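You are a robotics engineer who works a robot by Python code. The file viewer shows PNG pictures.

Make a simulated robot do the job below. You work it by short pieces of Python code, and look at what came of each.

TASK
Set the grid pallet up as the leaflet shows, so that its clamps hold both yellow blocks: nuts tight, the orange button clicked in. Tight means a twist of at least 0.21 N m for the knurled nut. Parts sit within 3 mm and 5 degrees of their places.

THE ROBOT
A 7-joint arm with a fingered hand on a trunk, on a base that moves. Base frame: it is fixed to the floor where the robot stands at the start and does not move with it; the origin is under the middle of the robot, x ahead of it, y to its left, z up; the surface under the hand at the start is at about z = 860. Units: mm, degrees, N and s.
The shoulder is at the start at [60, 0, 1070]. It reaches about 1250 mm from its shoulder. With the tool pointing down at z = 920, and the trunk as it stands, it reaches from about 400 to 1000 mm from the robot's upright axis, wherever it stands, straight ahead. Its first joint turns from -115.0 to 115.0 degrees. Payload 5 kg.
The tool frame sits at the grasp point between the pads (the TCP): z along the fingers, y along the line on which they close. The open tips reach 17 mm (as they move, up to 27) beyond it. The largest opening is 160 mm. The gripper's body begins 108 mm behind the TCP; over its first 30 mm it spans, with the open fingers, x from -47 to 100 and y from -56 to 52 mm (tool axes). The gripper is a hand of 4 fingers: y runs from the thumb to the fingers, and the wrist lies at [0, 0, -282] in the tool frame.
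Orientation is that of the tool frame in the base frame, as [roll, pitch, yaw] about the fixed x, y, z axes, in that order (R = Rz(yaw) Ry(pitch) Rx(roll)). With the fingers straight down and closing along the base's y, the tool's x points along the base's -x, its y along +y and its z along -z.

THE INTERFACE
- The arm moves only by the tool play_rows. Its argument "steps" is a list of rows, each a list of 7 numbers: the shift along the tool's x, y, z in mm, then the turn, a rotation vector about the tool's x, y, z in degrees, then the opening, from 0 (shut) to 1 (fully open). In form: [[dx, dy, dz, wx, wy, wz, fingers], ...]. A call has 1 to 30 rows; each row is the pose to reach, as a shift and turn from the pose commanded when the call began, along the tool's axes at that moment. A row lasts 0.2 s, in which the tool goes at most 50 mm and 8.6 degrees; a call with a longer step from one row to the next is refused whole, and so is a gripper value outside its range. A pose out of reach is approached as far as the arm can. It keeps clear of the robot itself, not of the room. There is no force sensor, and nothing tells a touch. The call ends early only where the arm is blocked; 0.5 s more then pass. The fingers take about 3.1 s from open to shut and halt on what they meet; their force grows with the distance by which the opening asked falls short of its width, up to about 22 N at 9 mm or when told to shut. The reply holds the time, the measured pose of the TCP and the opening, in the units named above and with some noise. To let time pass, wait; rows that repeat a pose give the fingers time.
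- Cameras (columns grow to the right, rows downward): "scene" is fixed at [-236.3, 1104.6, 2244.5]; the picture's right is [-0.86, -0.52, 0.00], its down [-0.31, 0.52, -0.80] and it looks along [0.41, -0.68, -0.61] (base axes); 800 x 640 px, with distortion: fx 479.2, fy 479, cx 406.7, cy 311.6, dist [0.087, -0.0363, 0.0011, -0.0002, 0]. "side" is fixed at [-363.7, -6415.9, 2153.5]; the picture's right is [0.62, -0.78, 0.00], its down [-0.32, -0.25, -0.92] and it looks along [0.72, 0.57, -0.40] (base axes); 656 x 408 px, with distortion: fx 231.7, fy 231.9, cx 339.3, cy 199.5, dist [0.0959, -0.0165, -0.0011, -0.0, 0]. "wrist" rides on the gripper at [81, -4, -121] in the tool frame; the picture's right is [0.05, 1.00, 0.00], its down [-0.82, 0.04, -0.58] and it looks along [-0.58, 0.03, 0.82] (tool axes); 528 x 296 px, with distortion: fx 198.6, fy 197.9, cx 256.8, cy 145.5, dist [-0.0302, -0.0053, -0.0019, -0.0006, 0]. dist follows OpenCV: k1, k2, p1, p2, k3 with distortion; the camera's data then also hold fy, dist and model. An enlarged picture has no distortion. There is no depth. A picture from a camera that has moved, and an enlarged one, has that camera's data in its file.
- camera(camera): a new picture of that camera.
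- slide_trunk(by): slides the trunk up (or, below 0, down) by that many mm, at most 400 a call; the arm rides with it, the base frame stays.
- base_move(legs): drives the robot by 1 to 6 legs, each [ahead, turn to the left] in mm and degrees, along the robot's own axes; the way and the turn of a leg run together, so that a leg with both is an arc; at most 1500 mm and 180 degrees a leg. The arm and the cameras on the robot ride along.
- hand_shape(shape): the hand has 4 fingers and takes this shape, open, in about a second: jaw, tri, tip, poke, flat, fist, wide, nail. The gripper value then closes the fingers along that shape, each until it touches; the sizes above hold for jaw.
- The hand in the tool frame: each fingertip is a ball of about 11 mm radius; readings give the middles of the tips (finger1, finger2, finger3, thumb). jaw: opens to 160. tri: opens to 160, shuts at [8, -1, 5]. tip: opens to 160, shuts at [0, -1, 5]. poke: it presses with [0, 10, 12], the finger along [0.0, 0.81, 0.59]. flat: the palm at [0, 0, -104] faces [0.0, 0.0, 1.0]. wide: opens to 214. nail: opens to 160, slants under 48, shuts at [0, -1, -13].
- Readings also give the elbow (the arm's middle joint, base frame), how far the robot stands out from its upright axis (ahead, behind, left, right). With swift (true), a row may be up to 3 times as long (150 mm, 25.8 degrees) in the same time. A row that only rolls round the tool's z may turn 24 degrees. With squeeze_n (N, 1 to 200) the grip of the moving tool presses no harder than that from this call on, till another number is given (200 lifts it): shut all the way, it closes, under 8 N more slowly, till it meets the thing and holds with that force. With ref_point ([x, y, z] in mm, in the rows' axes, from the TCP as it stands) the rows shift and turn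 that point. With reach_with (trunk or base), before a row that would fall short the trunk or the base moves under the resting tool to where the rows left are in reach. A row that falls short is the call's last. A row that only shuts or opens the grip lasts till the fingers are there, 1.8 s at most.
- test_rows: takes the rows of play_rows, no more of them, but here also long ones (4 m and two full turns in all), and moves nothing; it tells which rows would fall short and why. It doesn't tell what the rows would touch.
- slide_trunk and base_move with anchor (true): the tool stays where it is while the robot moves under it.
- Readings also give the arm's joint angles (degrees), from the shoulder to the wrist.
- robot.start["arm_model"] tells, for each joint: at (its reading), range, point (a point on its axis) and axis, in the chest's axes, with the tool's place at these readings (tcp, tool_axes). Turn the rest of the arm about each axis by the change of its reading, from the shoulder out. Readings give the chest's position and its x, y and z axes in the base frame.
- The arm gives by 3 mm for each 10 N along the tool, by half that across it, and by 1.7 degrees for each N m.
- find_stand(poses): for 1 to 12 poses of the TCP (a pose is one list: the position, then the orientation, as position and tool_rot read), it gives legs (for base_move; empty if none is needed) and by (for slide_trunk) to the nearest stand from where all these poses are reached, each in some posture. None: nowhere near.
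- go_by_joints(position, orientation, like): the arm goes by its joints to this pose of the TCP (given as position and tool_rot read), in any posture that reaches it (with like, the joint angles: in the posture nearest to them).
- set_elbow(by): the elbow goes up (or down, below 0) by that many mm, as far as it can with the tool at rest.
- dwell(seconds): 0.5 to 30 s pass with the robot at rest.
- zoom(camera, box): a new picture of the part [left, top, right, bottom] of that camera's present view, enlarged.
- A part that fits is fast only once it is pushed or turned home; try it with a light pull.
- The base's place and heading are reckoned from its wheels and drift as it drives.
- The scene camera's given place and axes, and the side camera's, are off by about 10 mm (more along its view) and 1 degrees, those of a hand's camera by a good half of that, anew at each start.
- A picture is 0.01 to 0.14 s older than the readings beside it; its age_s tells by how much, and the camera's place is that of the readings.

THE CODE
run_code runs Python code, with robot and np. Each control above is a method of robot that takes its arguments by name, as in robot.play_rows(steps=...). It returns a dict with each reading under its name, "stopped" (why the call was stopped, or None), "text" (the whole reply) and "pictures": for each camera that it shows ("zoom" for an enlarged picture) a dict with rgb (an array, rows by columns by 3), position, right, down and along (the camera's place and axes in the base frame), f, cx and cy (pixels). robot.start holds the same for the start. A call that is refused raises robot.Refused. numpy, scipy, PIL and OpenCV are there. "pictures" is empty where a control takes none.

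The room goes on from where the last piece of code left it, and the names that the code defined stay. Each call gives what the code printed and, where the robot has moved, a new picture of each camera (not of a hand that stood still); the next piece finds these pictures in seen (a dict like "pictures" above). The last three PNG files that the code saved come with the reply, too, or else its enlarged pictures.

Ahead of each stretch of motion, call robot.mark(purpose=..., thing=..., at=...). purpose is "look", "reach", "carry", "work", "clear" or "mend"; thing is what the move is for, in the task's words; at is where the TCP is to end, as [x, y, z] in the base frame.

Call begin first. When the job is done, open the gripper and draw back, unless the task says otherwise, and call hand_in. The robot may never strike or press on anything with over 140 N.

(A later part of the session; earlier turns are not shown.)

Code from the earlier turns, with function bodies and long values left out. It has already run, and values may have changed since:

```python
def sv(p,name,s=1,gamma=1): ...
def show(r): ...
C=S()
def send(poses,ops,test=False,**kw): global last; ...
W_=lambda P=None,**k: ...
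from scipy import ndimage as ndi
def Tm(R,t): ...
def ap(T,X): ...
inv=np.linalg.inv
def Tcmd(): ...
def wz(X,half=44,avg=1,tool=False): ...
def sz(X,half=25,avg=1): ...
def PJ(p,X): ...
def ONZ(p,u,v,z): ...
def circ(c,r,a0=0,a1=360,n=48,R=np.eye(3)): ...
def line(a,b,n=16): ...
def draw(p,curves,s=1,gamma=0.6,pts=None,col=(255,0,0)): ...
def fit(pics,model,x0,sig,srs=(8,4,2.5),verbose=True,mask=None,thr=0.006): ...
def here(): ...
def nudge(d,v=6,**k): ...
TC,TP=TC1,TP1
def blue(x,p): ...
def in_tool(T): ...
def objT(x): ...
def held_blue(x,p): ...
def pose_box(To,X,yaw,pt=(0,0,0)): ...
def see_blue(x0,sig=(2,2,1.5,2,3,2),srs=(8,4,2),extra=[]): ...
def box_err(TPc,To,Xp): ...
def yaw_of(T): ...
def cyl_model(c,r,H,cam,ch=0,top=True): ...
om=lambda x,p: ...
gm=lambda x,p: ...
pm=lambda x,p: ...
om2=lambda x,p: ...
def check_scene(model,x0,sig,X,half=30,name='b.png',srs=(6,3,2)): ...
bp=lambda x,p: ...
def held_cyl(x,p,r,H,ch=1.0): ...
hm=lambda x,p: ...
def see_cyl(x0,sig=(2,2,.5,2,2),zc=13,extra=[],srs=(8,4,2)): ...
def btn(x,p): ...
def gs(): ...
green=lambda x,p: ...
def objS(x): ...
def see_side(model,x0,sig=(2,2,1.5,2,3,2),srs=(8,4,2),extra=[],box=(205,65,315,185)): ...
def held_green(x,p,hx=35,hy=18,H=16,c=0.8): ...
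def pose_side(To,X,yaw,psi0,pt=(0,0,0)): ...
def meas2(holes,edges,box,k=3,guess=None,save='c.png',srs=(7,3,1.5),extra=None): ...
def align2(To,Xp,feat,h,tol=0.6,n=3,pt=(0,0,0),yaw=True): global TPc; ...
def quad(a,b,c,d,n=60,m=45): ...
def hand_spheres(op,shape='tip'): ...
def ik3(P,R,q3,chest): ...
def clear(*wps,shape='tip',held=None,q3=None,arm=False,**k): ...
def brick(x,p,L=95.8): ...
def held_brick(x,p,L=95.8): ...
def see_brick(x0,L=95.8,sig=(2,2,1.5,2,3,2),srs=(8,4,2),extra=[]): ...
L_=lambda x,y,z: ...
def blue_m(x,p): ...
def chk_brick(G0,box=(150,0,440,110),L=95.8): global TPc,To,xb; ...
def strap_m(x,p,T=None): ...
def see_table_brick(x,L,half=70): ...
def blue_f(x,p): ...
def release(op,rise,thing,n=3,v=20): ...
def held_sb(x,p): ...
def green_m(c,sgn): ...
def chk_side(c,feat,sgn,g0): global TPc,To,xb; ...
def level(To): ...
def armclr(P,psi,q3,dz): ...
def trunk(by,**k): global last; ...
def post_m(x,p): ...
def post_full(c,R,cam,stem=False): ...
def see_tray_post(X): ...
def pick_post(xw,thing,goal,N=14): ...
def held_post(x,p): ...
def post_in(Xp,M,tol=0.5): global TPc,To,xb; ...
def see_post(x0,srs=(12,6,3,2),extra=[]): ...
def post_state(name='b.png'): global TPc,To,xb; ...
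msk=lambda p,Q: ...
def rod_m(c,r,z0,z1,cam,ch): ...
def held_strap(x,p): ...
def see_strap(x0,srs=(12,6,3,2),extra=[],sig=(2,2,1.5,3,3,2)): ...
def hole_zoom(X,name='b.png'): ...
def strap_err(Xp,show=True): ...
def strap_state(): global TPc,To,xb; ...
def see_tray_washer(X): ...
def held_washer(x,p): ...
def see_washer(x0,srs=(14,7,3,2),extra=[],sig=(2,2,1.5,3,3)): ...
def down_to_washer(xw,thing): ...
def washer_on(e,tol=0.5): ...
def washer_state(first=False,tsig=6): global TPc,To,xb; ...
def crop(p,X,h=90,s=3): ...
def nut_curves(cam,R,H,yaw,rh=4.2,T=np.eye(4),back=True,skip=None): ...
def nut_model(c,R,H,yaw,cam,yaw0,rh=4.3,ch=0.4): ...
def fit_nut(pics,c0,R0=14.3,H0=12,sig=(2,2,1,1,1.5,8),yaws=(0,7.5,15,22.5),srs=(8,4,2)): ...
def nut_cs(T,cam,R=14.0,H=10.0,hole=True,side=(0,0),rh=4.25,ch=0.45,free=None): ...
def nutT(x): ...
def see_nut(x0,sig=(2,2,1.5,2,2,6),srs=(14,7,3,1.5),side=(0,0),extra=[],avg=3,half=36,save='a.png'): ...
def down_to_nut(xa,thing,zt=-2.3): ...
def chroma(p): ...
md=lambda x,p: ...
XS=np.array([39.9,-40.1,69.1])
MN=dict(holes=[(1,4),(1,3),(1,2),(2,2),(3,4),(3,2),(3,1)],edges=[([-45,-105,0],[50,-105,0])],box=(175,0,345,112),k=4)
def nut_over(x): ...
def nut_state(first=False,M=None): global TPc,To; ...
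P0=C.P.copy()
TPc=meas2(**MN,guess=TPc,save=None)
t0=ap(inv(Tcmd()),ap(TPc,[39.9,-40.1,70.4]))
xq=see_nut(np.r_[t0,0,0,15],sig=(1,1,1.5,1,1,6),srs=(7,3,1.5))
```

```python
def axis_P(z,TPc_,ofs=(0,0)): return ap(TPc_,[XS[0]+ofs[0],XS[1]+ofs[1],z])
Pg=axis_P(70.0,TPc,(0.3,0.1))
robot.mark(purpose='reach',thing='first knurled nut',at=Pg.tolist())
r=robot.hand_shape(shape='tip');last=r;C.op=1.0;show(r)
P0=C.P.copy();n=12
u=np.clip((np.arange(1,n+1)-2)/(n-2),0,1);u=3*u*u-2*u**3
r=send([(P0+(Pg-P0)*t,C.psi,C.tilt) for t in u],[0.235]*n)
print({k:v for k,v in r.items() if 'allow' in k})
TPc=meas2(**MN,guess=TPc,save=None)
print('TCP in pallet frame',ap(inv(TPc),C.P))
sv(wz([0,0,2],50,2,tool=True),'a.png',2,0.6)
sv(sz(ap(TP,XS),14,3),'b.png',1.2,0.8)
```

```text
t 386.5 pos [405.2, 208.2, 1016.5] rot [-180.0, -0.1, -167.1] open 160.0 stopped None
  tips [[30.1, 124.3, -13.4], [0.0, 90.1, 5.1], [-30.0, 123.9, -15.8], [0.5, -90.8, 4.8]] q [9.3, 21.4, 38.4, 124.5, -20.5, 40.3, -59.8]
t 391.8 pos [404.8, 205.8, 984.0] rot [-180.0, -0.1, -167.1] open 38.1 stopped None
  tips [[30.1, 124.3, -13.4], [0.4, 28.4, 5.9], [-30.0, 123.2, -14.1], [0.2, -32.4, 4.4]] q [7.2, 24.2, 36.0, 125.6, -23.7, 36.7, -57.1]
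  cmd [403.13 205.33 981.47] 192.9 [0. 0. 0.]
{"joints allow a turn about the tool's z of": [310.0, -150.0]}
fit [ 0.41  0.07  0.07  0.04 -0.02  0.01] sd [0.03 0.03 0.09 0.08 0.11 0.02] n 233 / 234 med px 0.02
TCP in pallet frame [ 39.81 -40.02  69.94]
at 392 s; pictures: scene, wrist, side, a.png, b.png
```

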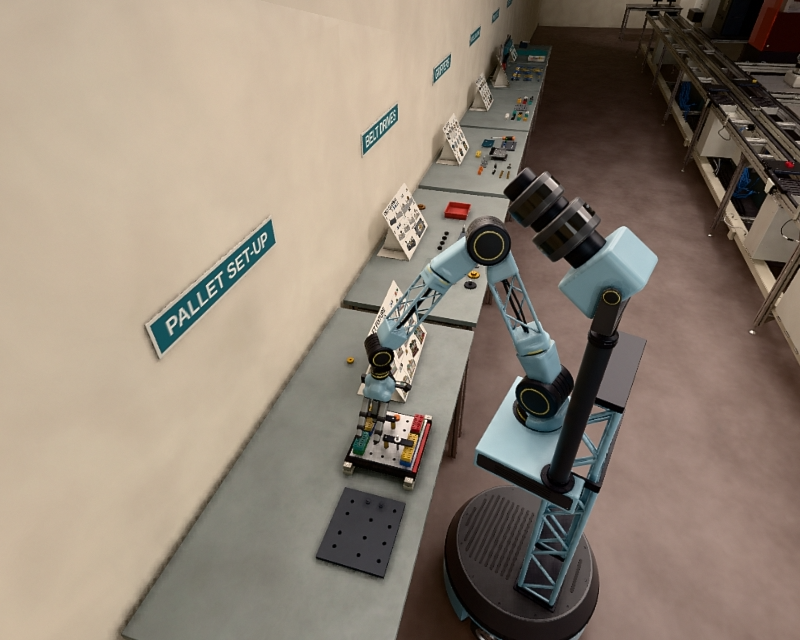

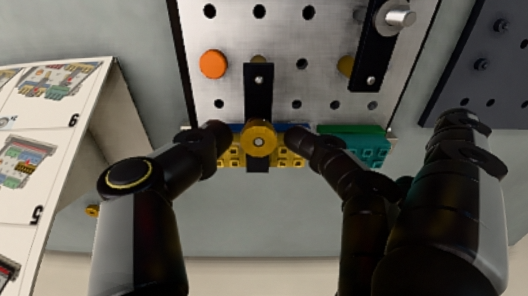

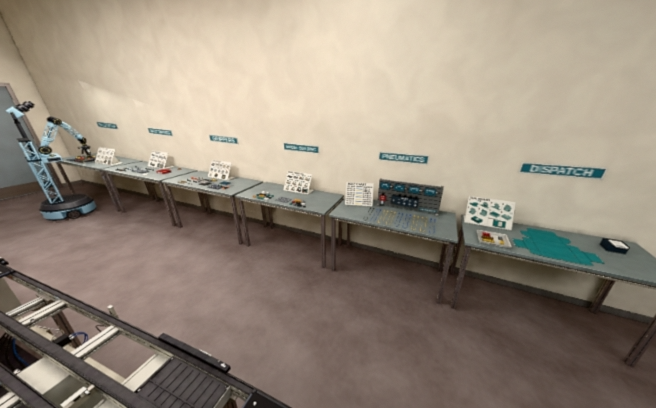

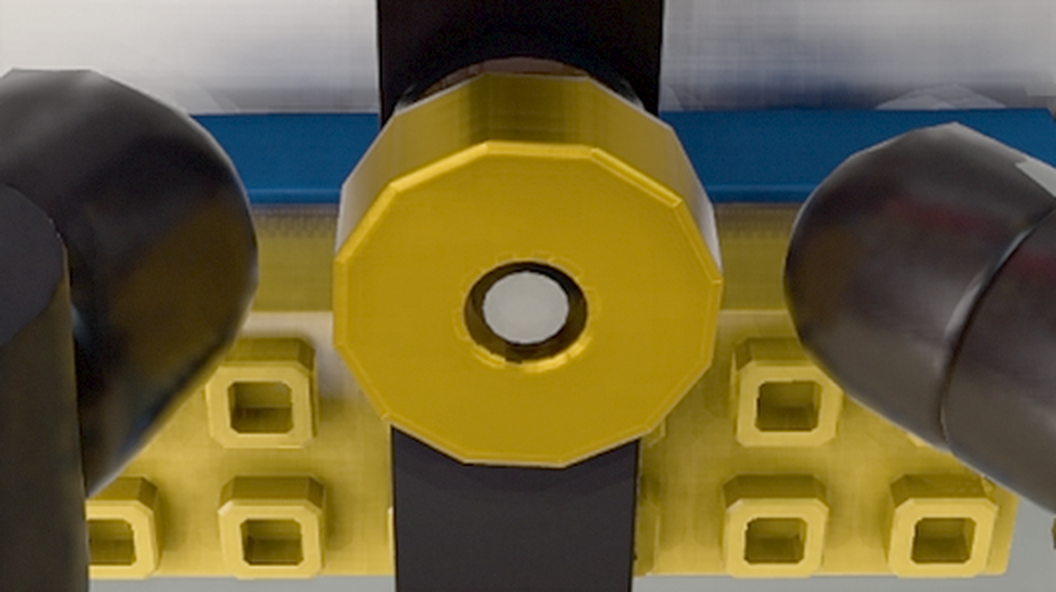

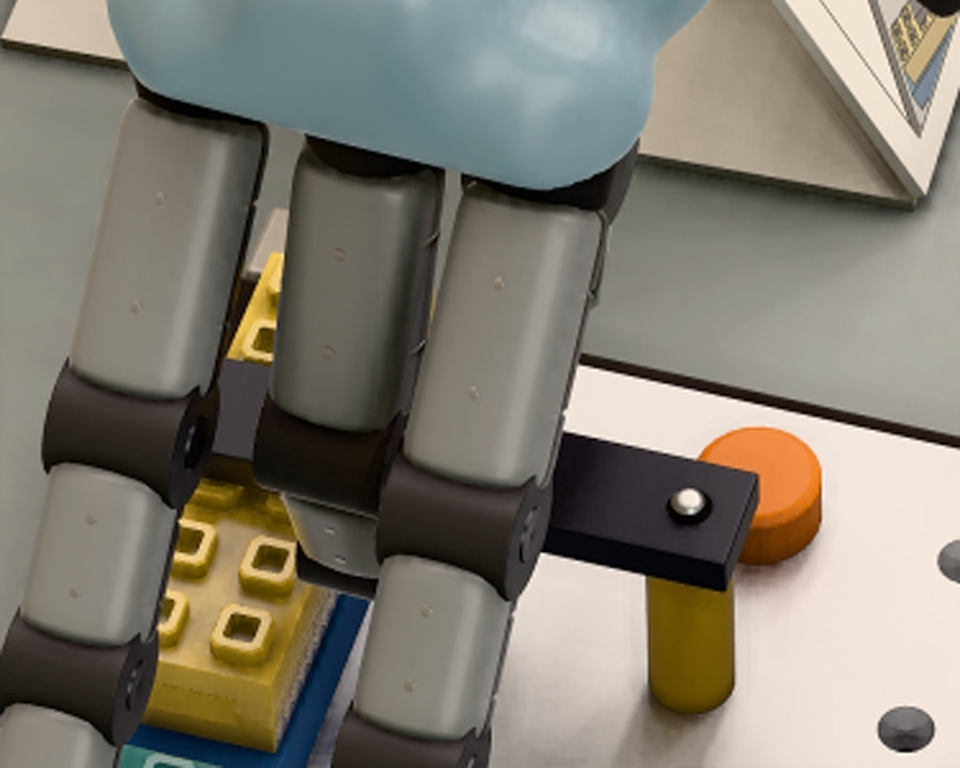

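```python
def turn_rows(dpsi,dz=0,wmax=23.8,ease=(0.45,0.9)):
    A=abs(dpsi);n=2
    while True:
        w=np.ones(n);k=min(len(ease),n//2)
        for i in range(k): w[i]=ease[i];w[-1-i]=ease[i]
        if w.sum()*wmax>=A: break
        n+=1
    t=np.cumsum(w)/w.sum()
    return [(C.P+[0,0,dz*u],C.psi+dpsi*u,C.tilt) for u in t]
robot.mark(purpose='work',thing='first knurled nut',at=(C.P-[0,0,1.2]).tolist())
r=send([here()],[0],squeeze_n=10)
sv(wz([0,0,2],50,1,tool=True),'b.png',2,0.6)
rows=turn_rows(-225,-1.2)
try: r=send(rows,[0]*len(rows))
except robot.Refused as ex: print('refused',ex)
sv(wz([0,0,2],50,2,tool=True),'a.png',2,0.6)
sv(sz(ap(TP,XS),14,3),'c.png',1.2,0.8)
```

```text
t 393.3 pos [404.7, 205.8, 983.8] rot [179.9, -0.1, -167.1] open 23.3 stopped None
  tips [[30.2, 111.5, -3.7], [-0.2, 20.2, 5.8], [-28.7, 109.9, -3.2], [0.0, -24.8, 4.0]] q [7.2, 24.3, 35.9, 125.6, -23.7, 36.7, -57.1]
  cmd [403.13 205.33 981.47] 192.9 [0. 0. 0.]
t 396.1 pos [403.5, 205.6, 981.4] rot [179.9, -0.3, -32.3] open 22.7 stopped None
  tips [[29.8, 108.2, -2.1], [-0.2, 20.2, 5.8], [-30.4, 103.7, 1.0], [0.0, -24.8, 4.0]] q [-39.2, 21.2, -17.8, 125.7, 10.9, 34.3, 135.9]
  cmd [403.13 205.33 980.27] -32.1 [0. 0. 0.]
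at 396 s; pictures: scene, wrist, side, b.png, a.png, c.png
```

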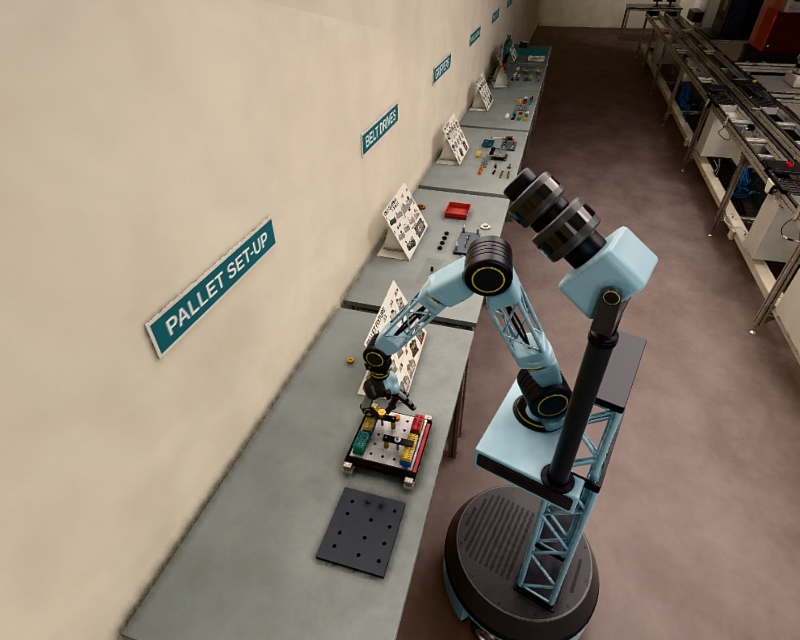

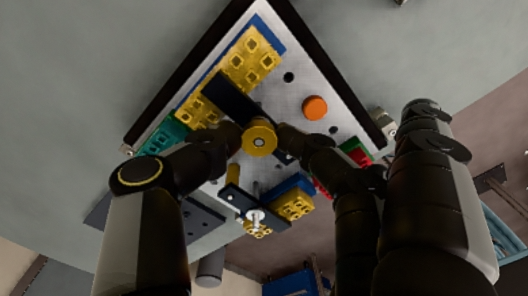

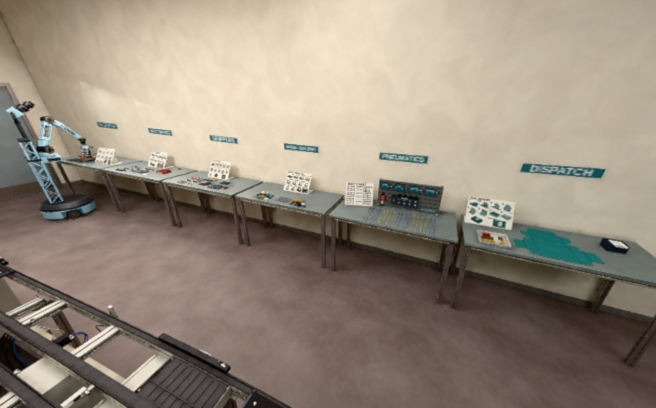

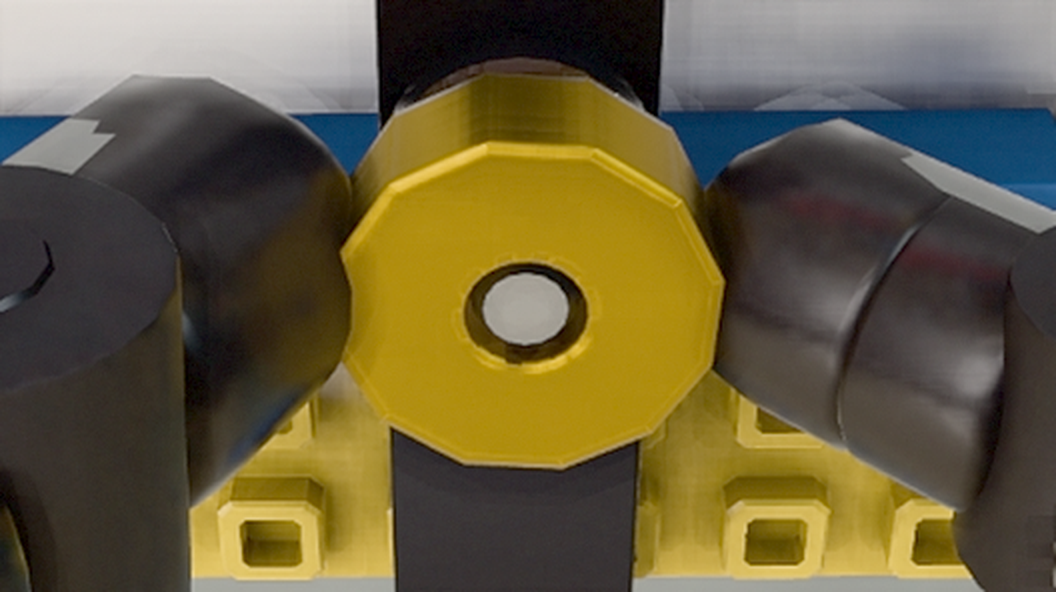

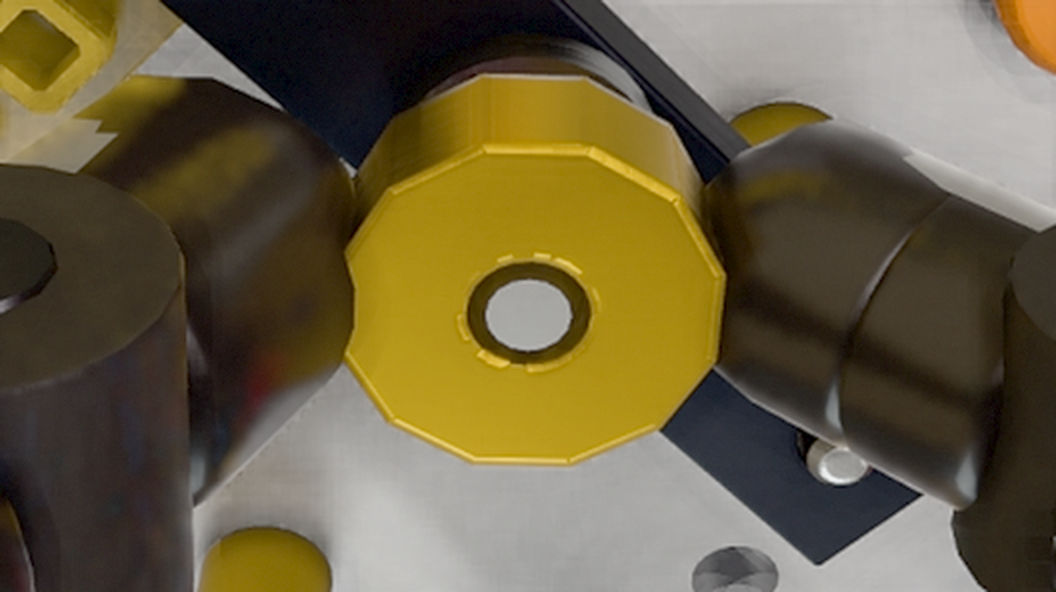

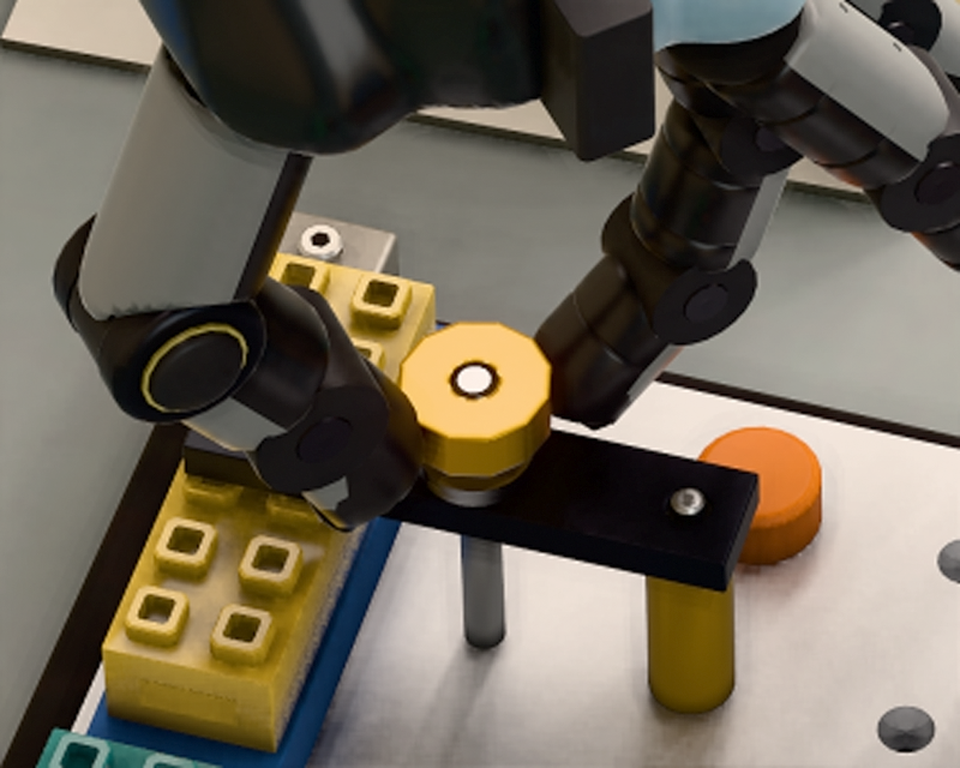

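```python
def nut_depth(p=None,dz0=0.0,yaw0=15,save='a.png',zt=0.0):
    """stud tip above the nut's top, and the nut's yaw in the hand"""
    if p is None: p=wz([0,0,2],36,3,tool=True)
    wt=dict(p,T=TC)
    x=fit([wt],lambda x,p:[circ([x[0],x[1],x[2]],3.02,0,360,36)],[0.3,0,zt-dz0],[2,2,0.01],srs=(14,7,3,1.5),verbose=False)
    best=None
    for y0 in (yaw0-10,yaw0,yaw0+10):
        T0=nutT([0,0,0,0,0,y0])
        def md(y,p):
            T=nutT([x[0],x[1],y[0],0,0,y[1]]);cs=[]
            for k in range(12):
                a0=np.radians(30*k);a1=a0+np.pi/6;A=np.array([np.cos(a0),np.sin(a0),0]);B=np.array([np.cos(a1),np.sin(a1),0])
                m=abs((30*k+15+y0+180)%360-180)
                seg=lambda r,z:line(r*(0.9*A+0.1*B)+[0,0,z],r*(0.1*A+0.9*B)+[0,0,z],8)
                if m>128: cs.append(ap(T,seg(13.85,-0.3)))
                elif m<50: cs.append(ap(T,seg(13.85,-9.7)))
            return cs
        y=fit([wt],md,[zt,y0],[2,8],srs=(8,4,2),verbose=False)
        Q=np.vstack([PJ(wt,line(cu[0],cu[-1],60)) for cu in md(y,wt)]);r_=np.mean(np.minimum(np.linalg.norm(fit.obs[0][:,None]-Q[None],axis=2).min(1),1.5))
        if best is None or r_<best[0]: best=(r_,y,md(y,wt))
    y=best[1]
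    if save: sv(draw(wt,best[2]+[circ(x,3.02,0,360,24)],2,0.6),save)
    print('axis in tool',x[:2],'stud tip above nut top %.2f'%(y[0]-x[2]),'yaw in hand %.1f'%(y[1]%30),'res %.2f'%best[0]);return y[0]-x[2],y[1]%30
d1,yw=nut_depth()
print(last["joints allow a turn about the tool's z of"])
```

```text
axis in tool [-0.32  0.06] stud tip above nut top 0.65 yaw in hand 16.2 res 0.64
[90.0, -360.0]
at 396 s; pictures: a.png
```

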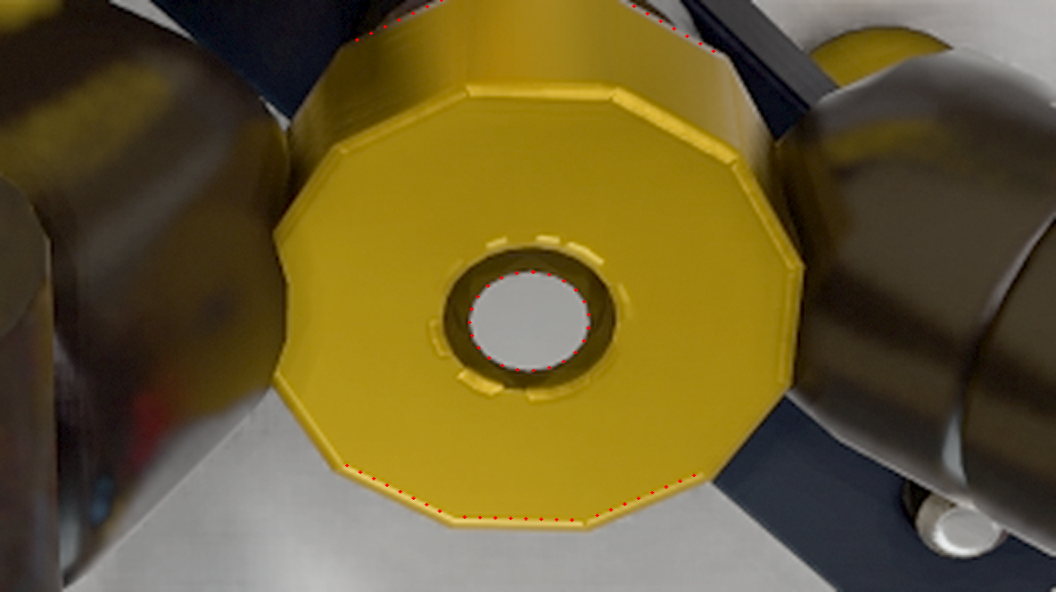

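```python
ME=dict(holes=[(3,4),(1,4),(2,2)],edges=[([100,-105,0],[-45,-105,0]),([105,-100,0],[105,-75,0])],box=(215,0,375,180),k=4)
TPe=meas2(**ME,guess=TPc@Tm(np.eye(3),[0.5,0,0.8]),save='c.png')
print('TCP in pallet frame',ap(inv(TPe),C.P))
def nut_depth(p=None,save='a.png'):
    if p is None: p=wz([0,0,3],38,3,tool=True)
    wt=dict(p,T=TC)
    g=wt['rgb'].astype(float);s=(g.max(2)-g.min(2))/(g.max(2)+10);u,v=PJ(wt,np.array([[0,0,0.]]))[0]
    lab,n=ndi.label((s<0.25)&(g.min(2)>70));yy,xx=np.mgrid[:g.shape[0],:g.shape[1]]
    near=(np.hypot(xx-u,yy-v)<22)&(lab>0);l=np.bincount(lab[near]).argmax();cy,cx=ndi.center_of_mass(lab==l)
    X=ONZ(wt,cx,cy,0.0)
    x=fit([wt],lambda x,p:[circ([x[0],x[1],0],3.02,60,300,26),circ([x[0],x[1],0],3.02,-50,50,10)],X[:2],[2,2],srs=(5,3,1.5),verbose=False)
    def md(y,p):
        T=nutT([x[0],x[1],y[0],0,0,y[1]]);cs=[]
        for k in range(12):
            a0=np.radians(30*k);a1=a0+np.pi/6;A=np.array([np.cos(a0),np.sin(a0),0]);B=np.array([np.cos(a1),np.sin(a1),0])
            m=abs((30*k+15+y0+180)%360-180)
            seg=lambda r,z:line(r*(0.9*A+0.1*B)+[0,0,z],r*(0.1*A+0.9*B)+[0,0,z],8)
            if m<50: cs.append(ap(T,seg(13.85,-9.7+y[2])))
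        return cs+[circ([x[0],x[1],y[0]+0.1],4.28,-70,70,24)]
    best=None
    for y0 in (0,7.5,15,22.5):
        y=fit([wt],md,[nut_depth.d,y0,0],[1.5,8,0.7],srs=(7,4,2),verbose=False)
        Q=np.vstack([PJ(wt,line(cu[0],cu[-1],60)) if len(cu)==8 else PJ(wt,circ([x[0],x[1],y[0]+0.1],4.28,-70,70,200)) for cu in md(y,wt)]);r_=np.mean(np.minimum(np.linalg.norm(fit.obs[0][:,None]-Q[None],axis=2).min(1),1.5))
        if best is None or r_<best[0]: best=(r_,y,md(y,wt))
    y=best[1]
    if save: sv(draw(wt,best[2]+[circ([x[0],x[1],0],3.02,0,360,24)],2,0.6),save)
    print('tip at z=0 in tool',x,'| stud tip above nut top %.2f'%y[0],'| yaw in hand %.1f'%(y[1]%30),'res %.2f'%best[0]);nut_depth.d=y[0];return y[0],y[1]%30
nut_depth.d=0.2
d1,yw=nut_depth()
```

```text
fit [-0.19  0.74 -1.    0.04 -0.08 -0.56] sd [0.07 0.03 0.27 0.18 0.14 0.03] n 135 / 152 med px 0.03
TCP in pallet frame [ 40.01 -40.32  68.92]
tip at z=0 in tool [-0.4  0.1] | stud tip above nut top 0.26 | yaw in hand 16.6 res 0.31
at 396 s; pictures: c.png, a.png
```

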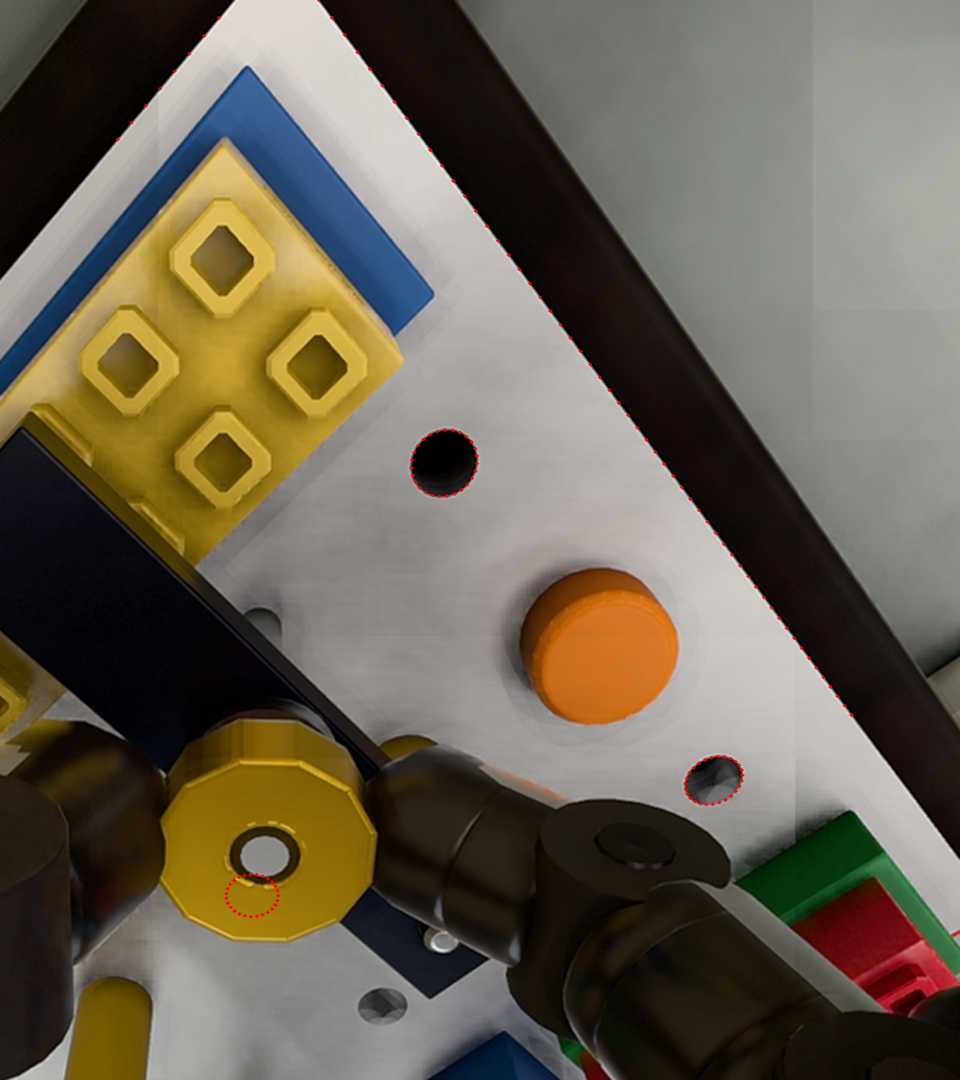

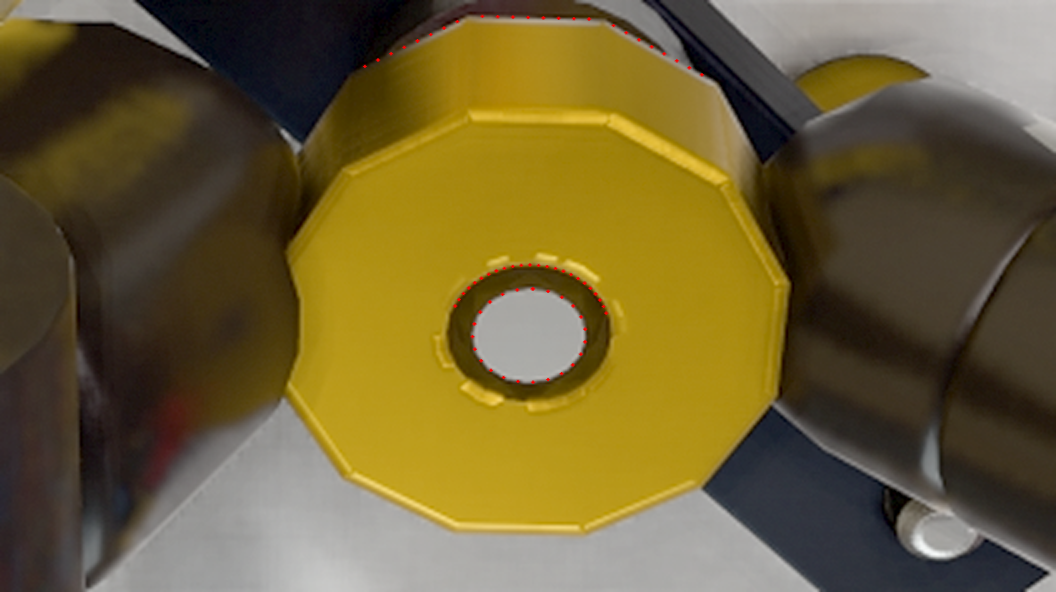

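```python
def seq_turn(P,psi,dpsi,dz=0,wmax=23.8,ease=(0.45,0.9)):
    A=abs(dpsi);n=2
    while True:
        w=np.ones(n);k=min(len(ease),n//2)
        for i in range(k): w[i]=ease[i];w[-1-i]=ease[i]
        if w.sum()*wmax>=A: break
        n+=1
    t=np.cumsum(w)/w.sum()
    return [(np.array(P)+[0,0,dz*u],psi+dpsi*u,np.zeros(3)) for u in t]
def stroke(back,fwd,up=0.5,dn=0.6,sq=10,test=False,opg=0.11):
    a=seq_turn(C.P,C.psi,back,up);b=seq_turn(a[-1][0],a[-1][1],-fwd,-dn)
    poses=[here()]+a+[a[-1]]+b;ops=[0.235]*(1+len(a))+[opg]*(1+len(b))
    if test: print(len(poses),send(poses,ops,test=True)['text']);return
    return send(poses,ops,squeeze_n=sq)
stroke(240,270,test=True)
clear(W_(psi=207.9),W_(psi=-62.1),shape='tip',held=(23,))
```

```text
27 every row is in reach
fingertips at the last pose, as now bent (base frame): [[323.0, 129.0, 984.0], [386.0, 196.0, 976.0], [299.0, 184.0, 981.0], [426.0, 217.0, 978.0]]
66 rows {'leaflet': (23, 7, [30.0, 125.0, -15.0]), 'stud11': (20, 30, [30.0, 95.0, 4.0]), 'stud33': (5, 14, [0.0, 22.0, 6.0]), 'postA': (1, 30, [30.0, 95.0, 4.0]), 'postB': (2, 43, [0.0, -24.0, 4.0]), 'wall': (305, 45)} fingers at end 0
at 396 s; pictures: scene, wrist, side
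```

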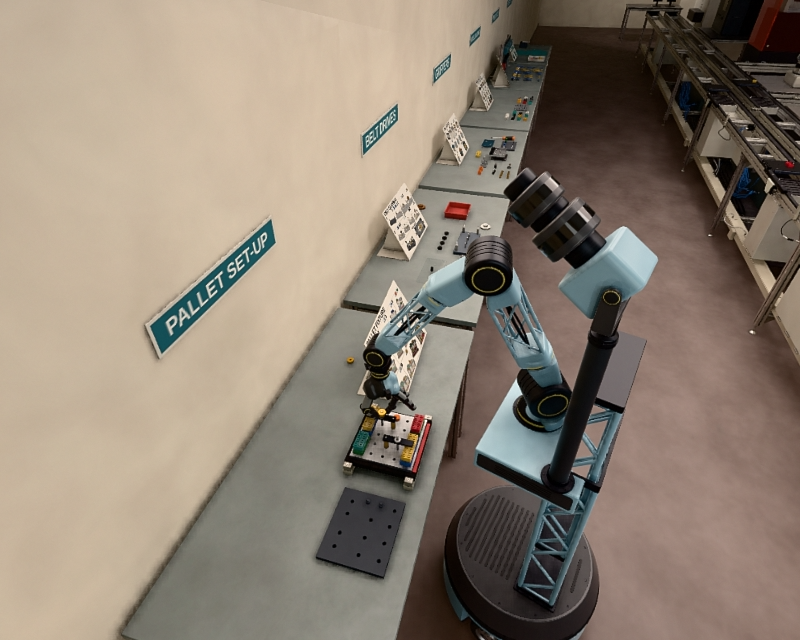

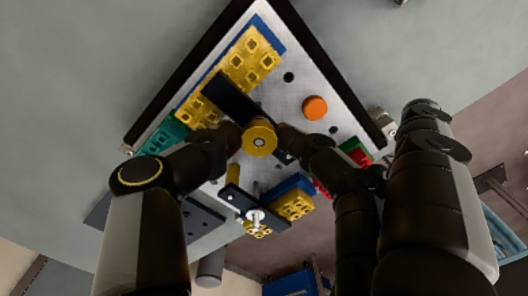

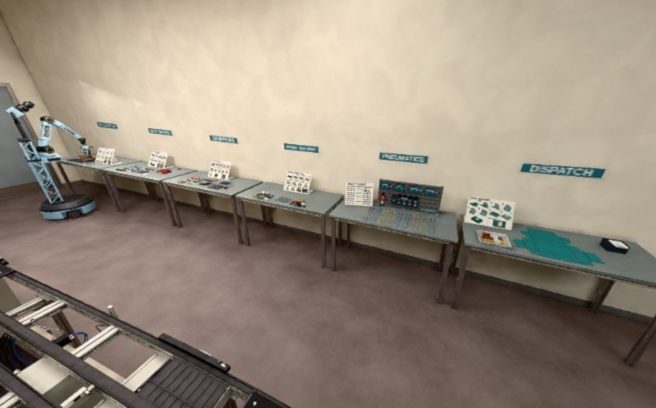

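```python
r=stroke(240,270)
nut_depth.d=1.2;d2,yw=nut_depth()
sv(sz(ap(TP,XS),14,3),'c.png',1.2,0.8)
```

```text
t 404.4 pos [404.1, 205.2, 980.7] rot [180.0, 0.1, -62.4] open 23.5 stopped None
  tips [[30.1, 97.3, 3.8], [-0.2, 20.2, 5.8], [-29.7, 106.5, -0.6], [0.0, -24.8, 4.0]] q [-44.7, 22.1, -24.3, 125.7, 15.7, 35.0, 161.5]
  cmd [403.13 205.33 980.17] -62.1 [0. 0. 0.]
tip at z=0 in tool [-1.23 -0.2 ] | stud tip above nut top 1.35 | yaw in hand 17.9 res 0.38
at 404 s; pictures: scene, wrist, side, a.png, c.png
```

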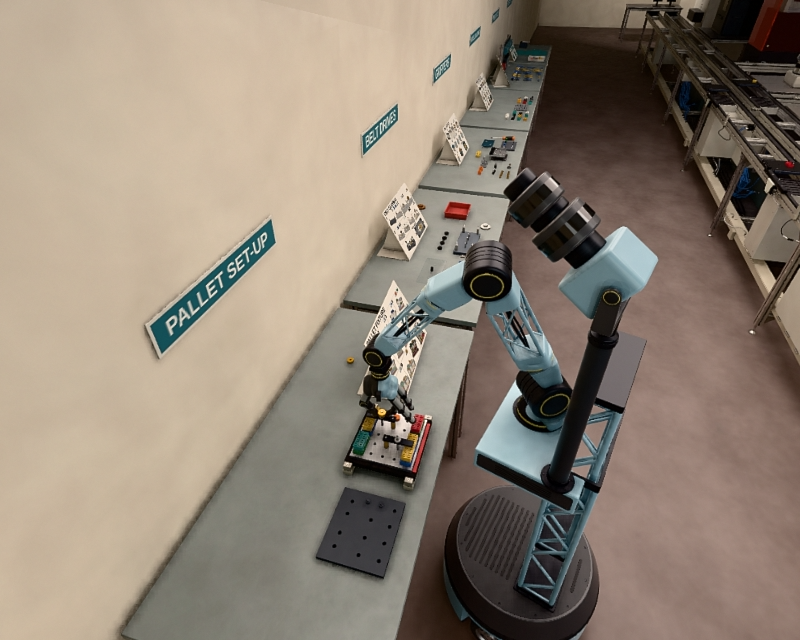

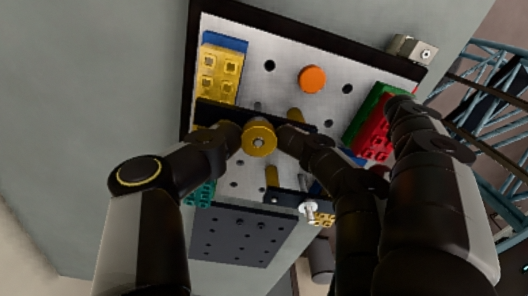

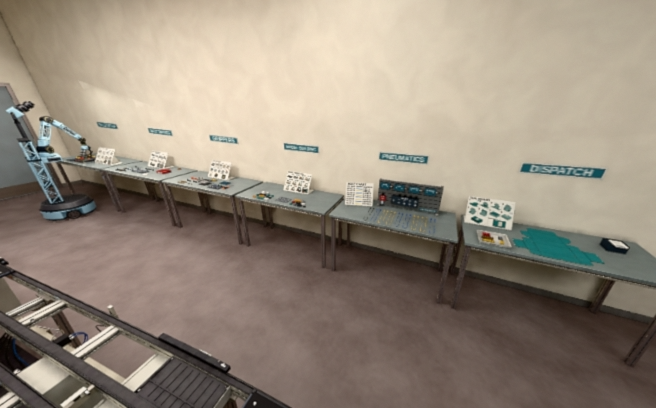

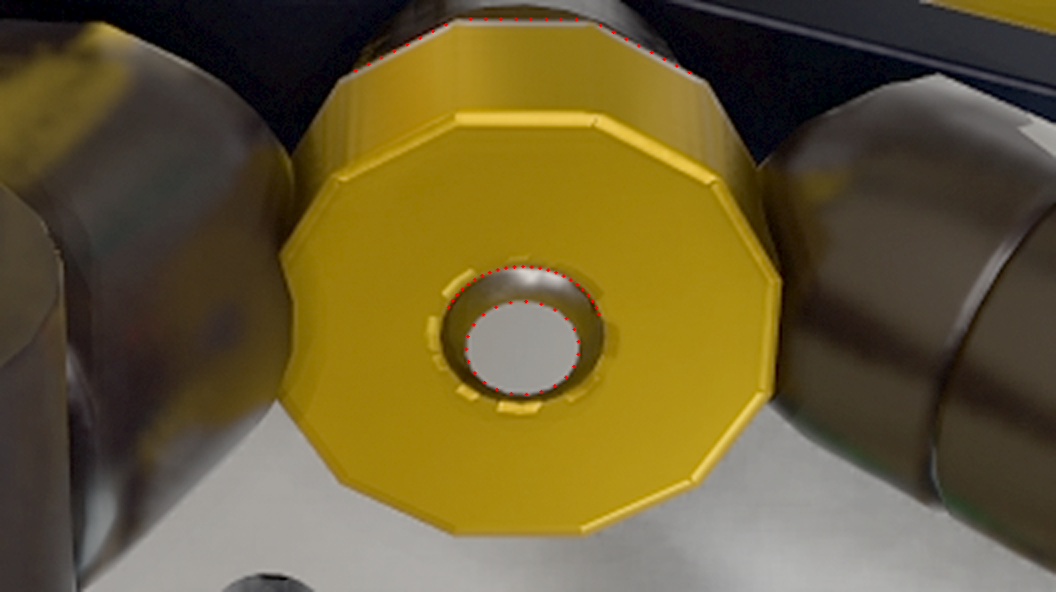

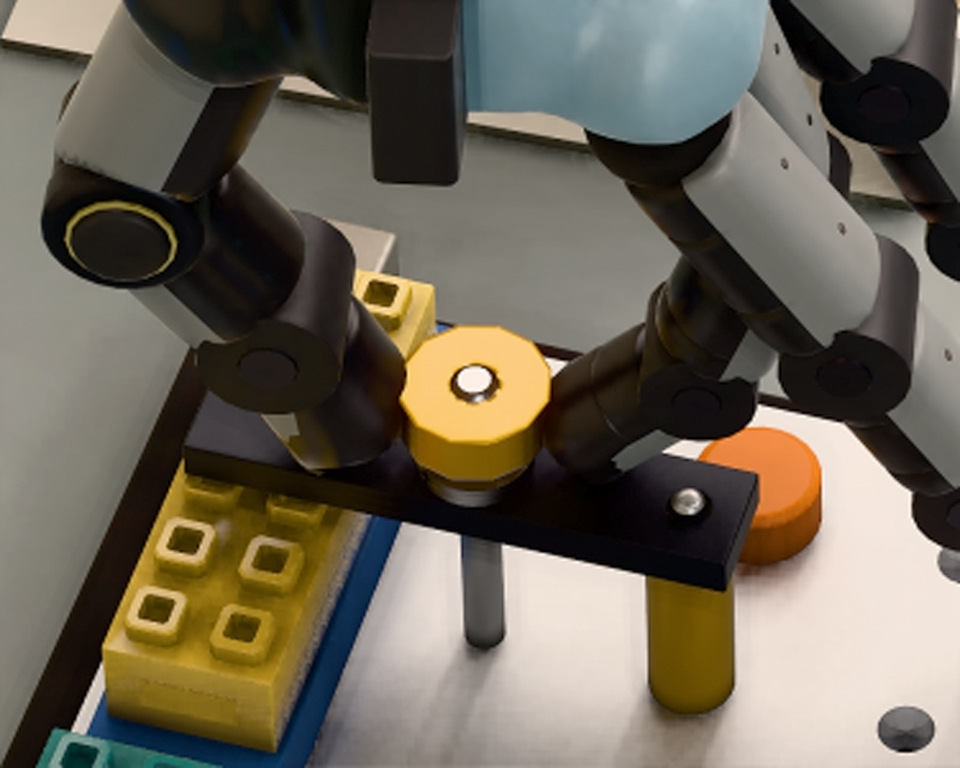

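```python
r=stroke(272,272,0.6,0.6)
nut_depth.d=2.3;d3,yw=nut_depth()
sv(sz(ap(TP,XS),14,3),'c.png',1.2,0.8)
```

```text
t 412.7 pos [403.9, 207.0, 982.5] rot [179.9, -0.3, -62.3] open 24.5 stopped None
  tips [[29.8, 95.9, 5.1], [-0.2, 20.2, 5.8], [-29.7, 96.1, 3.7], [0.0, -24.8, 4.0]] q [-45.4, 22.2, -25.0, 125.7, 15.7, 35.1, 161.5]
  cmd [403.13 205.33 980.17] -62.1 [0. 0. 0.]
tip at z=0 in tool [-0.78 -0.1 ] | stud tip above nut top 2.23 | yaw in hand 17.1 res 0.38
at 413 s; pictures: scene, wrist, side, a.png, c.png
```

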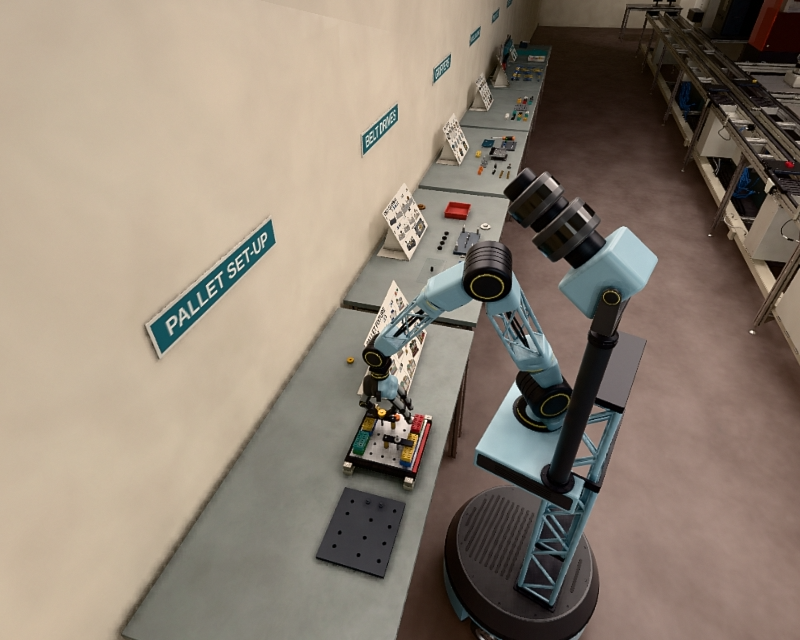

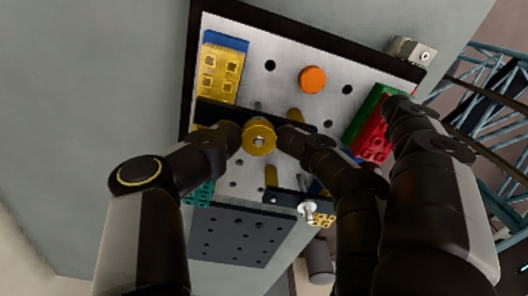

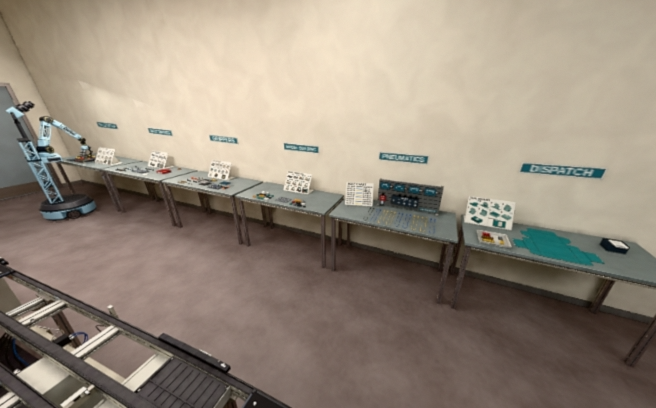

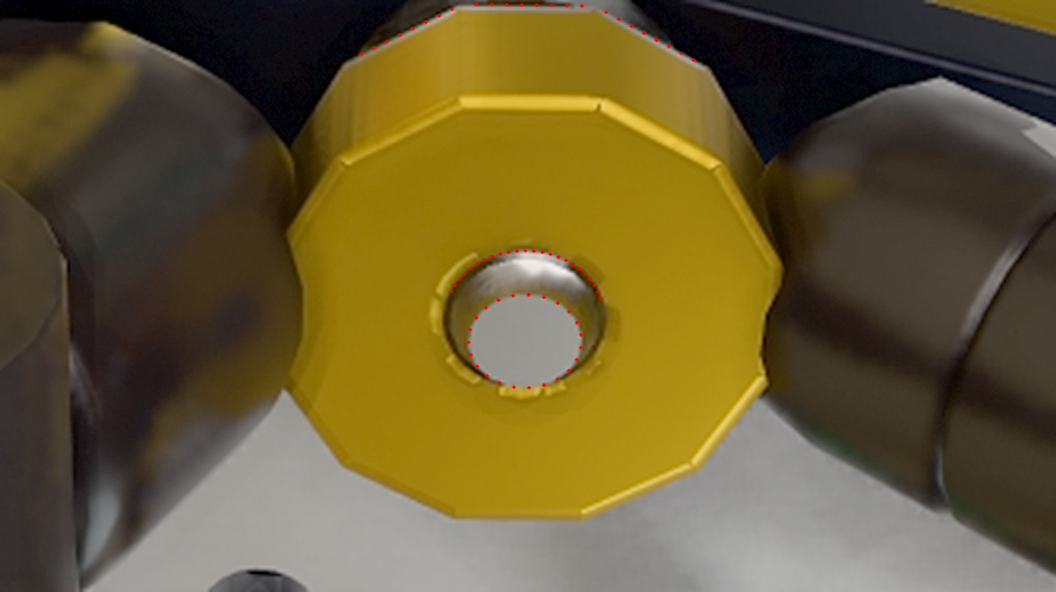

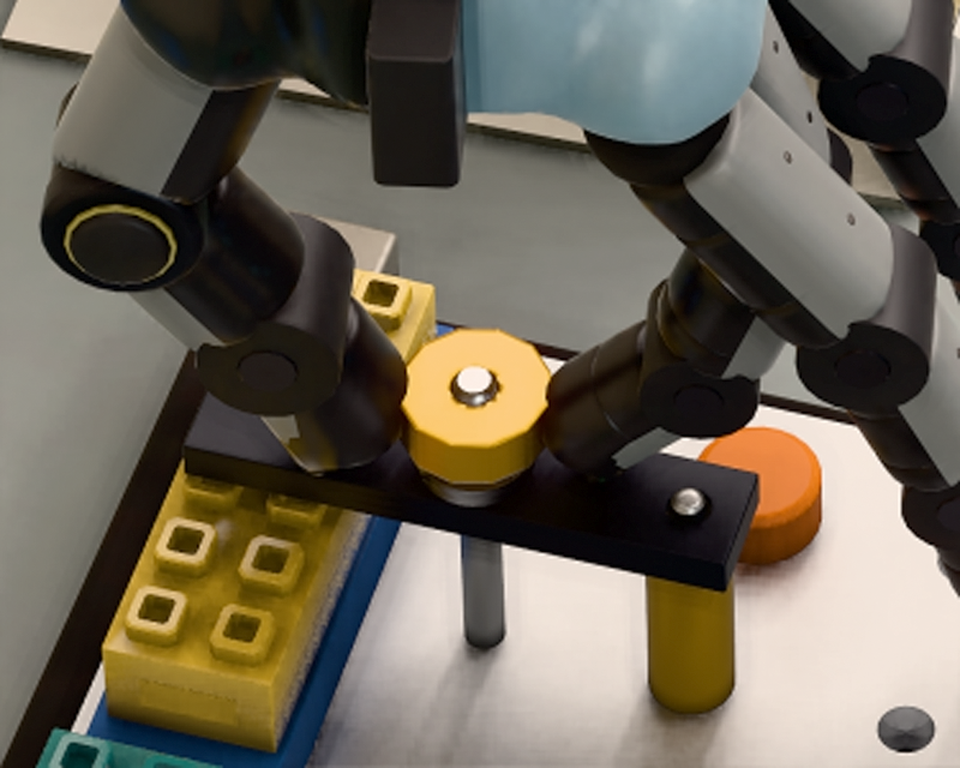

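```python
r=stroke(272,272,0.3,0.5)
nut_depth.d=3.1;d4,yw=nut_depth()
sv(sz(ap(TP,XS),14,3),'c.png',1.2,0.8)
```

```text
t 420.8 pos [404.0, 207.2, 982.5] rot [-179.9, 0.2, -62.4] open 24.6 stopped None
  tips [[29.6, 94.7, 4.7], [-0.1, 22.2, 6.7], [-30.5, 94.1, 4.3], [0.0, -24.8, 4.0]] q [-45.0, 22.2, -24.6, 125.7, 16.0, 35.1, 161.1]
  cmd [403.13 205.33 979.97] -62.1 [0. 0. 0.]
tip at z=0 in tool [-0.42  0.09] | stud tip above nut top 2.70 | yaw in hand 18.5 res 0.57
at 421 s; pictures: scene, wrist, side, a.png, c.png
```

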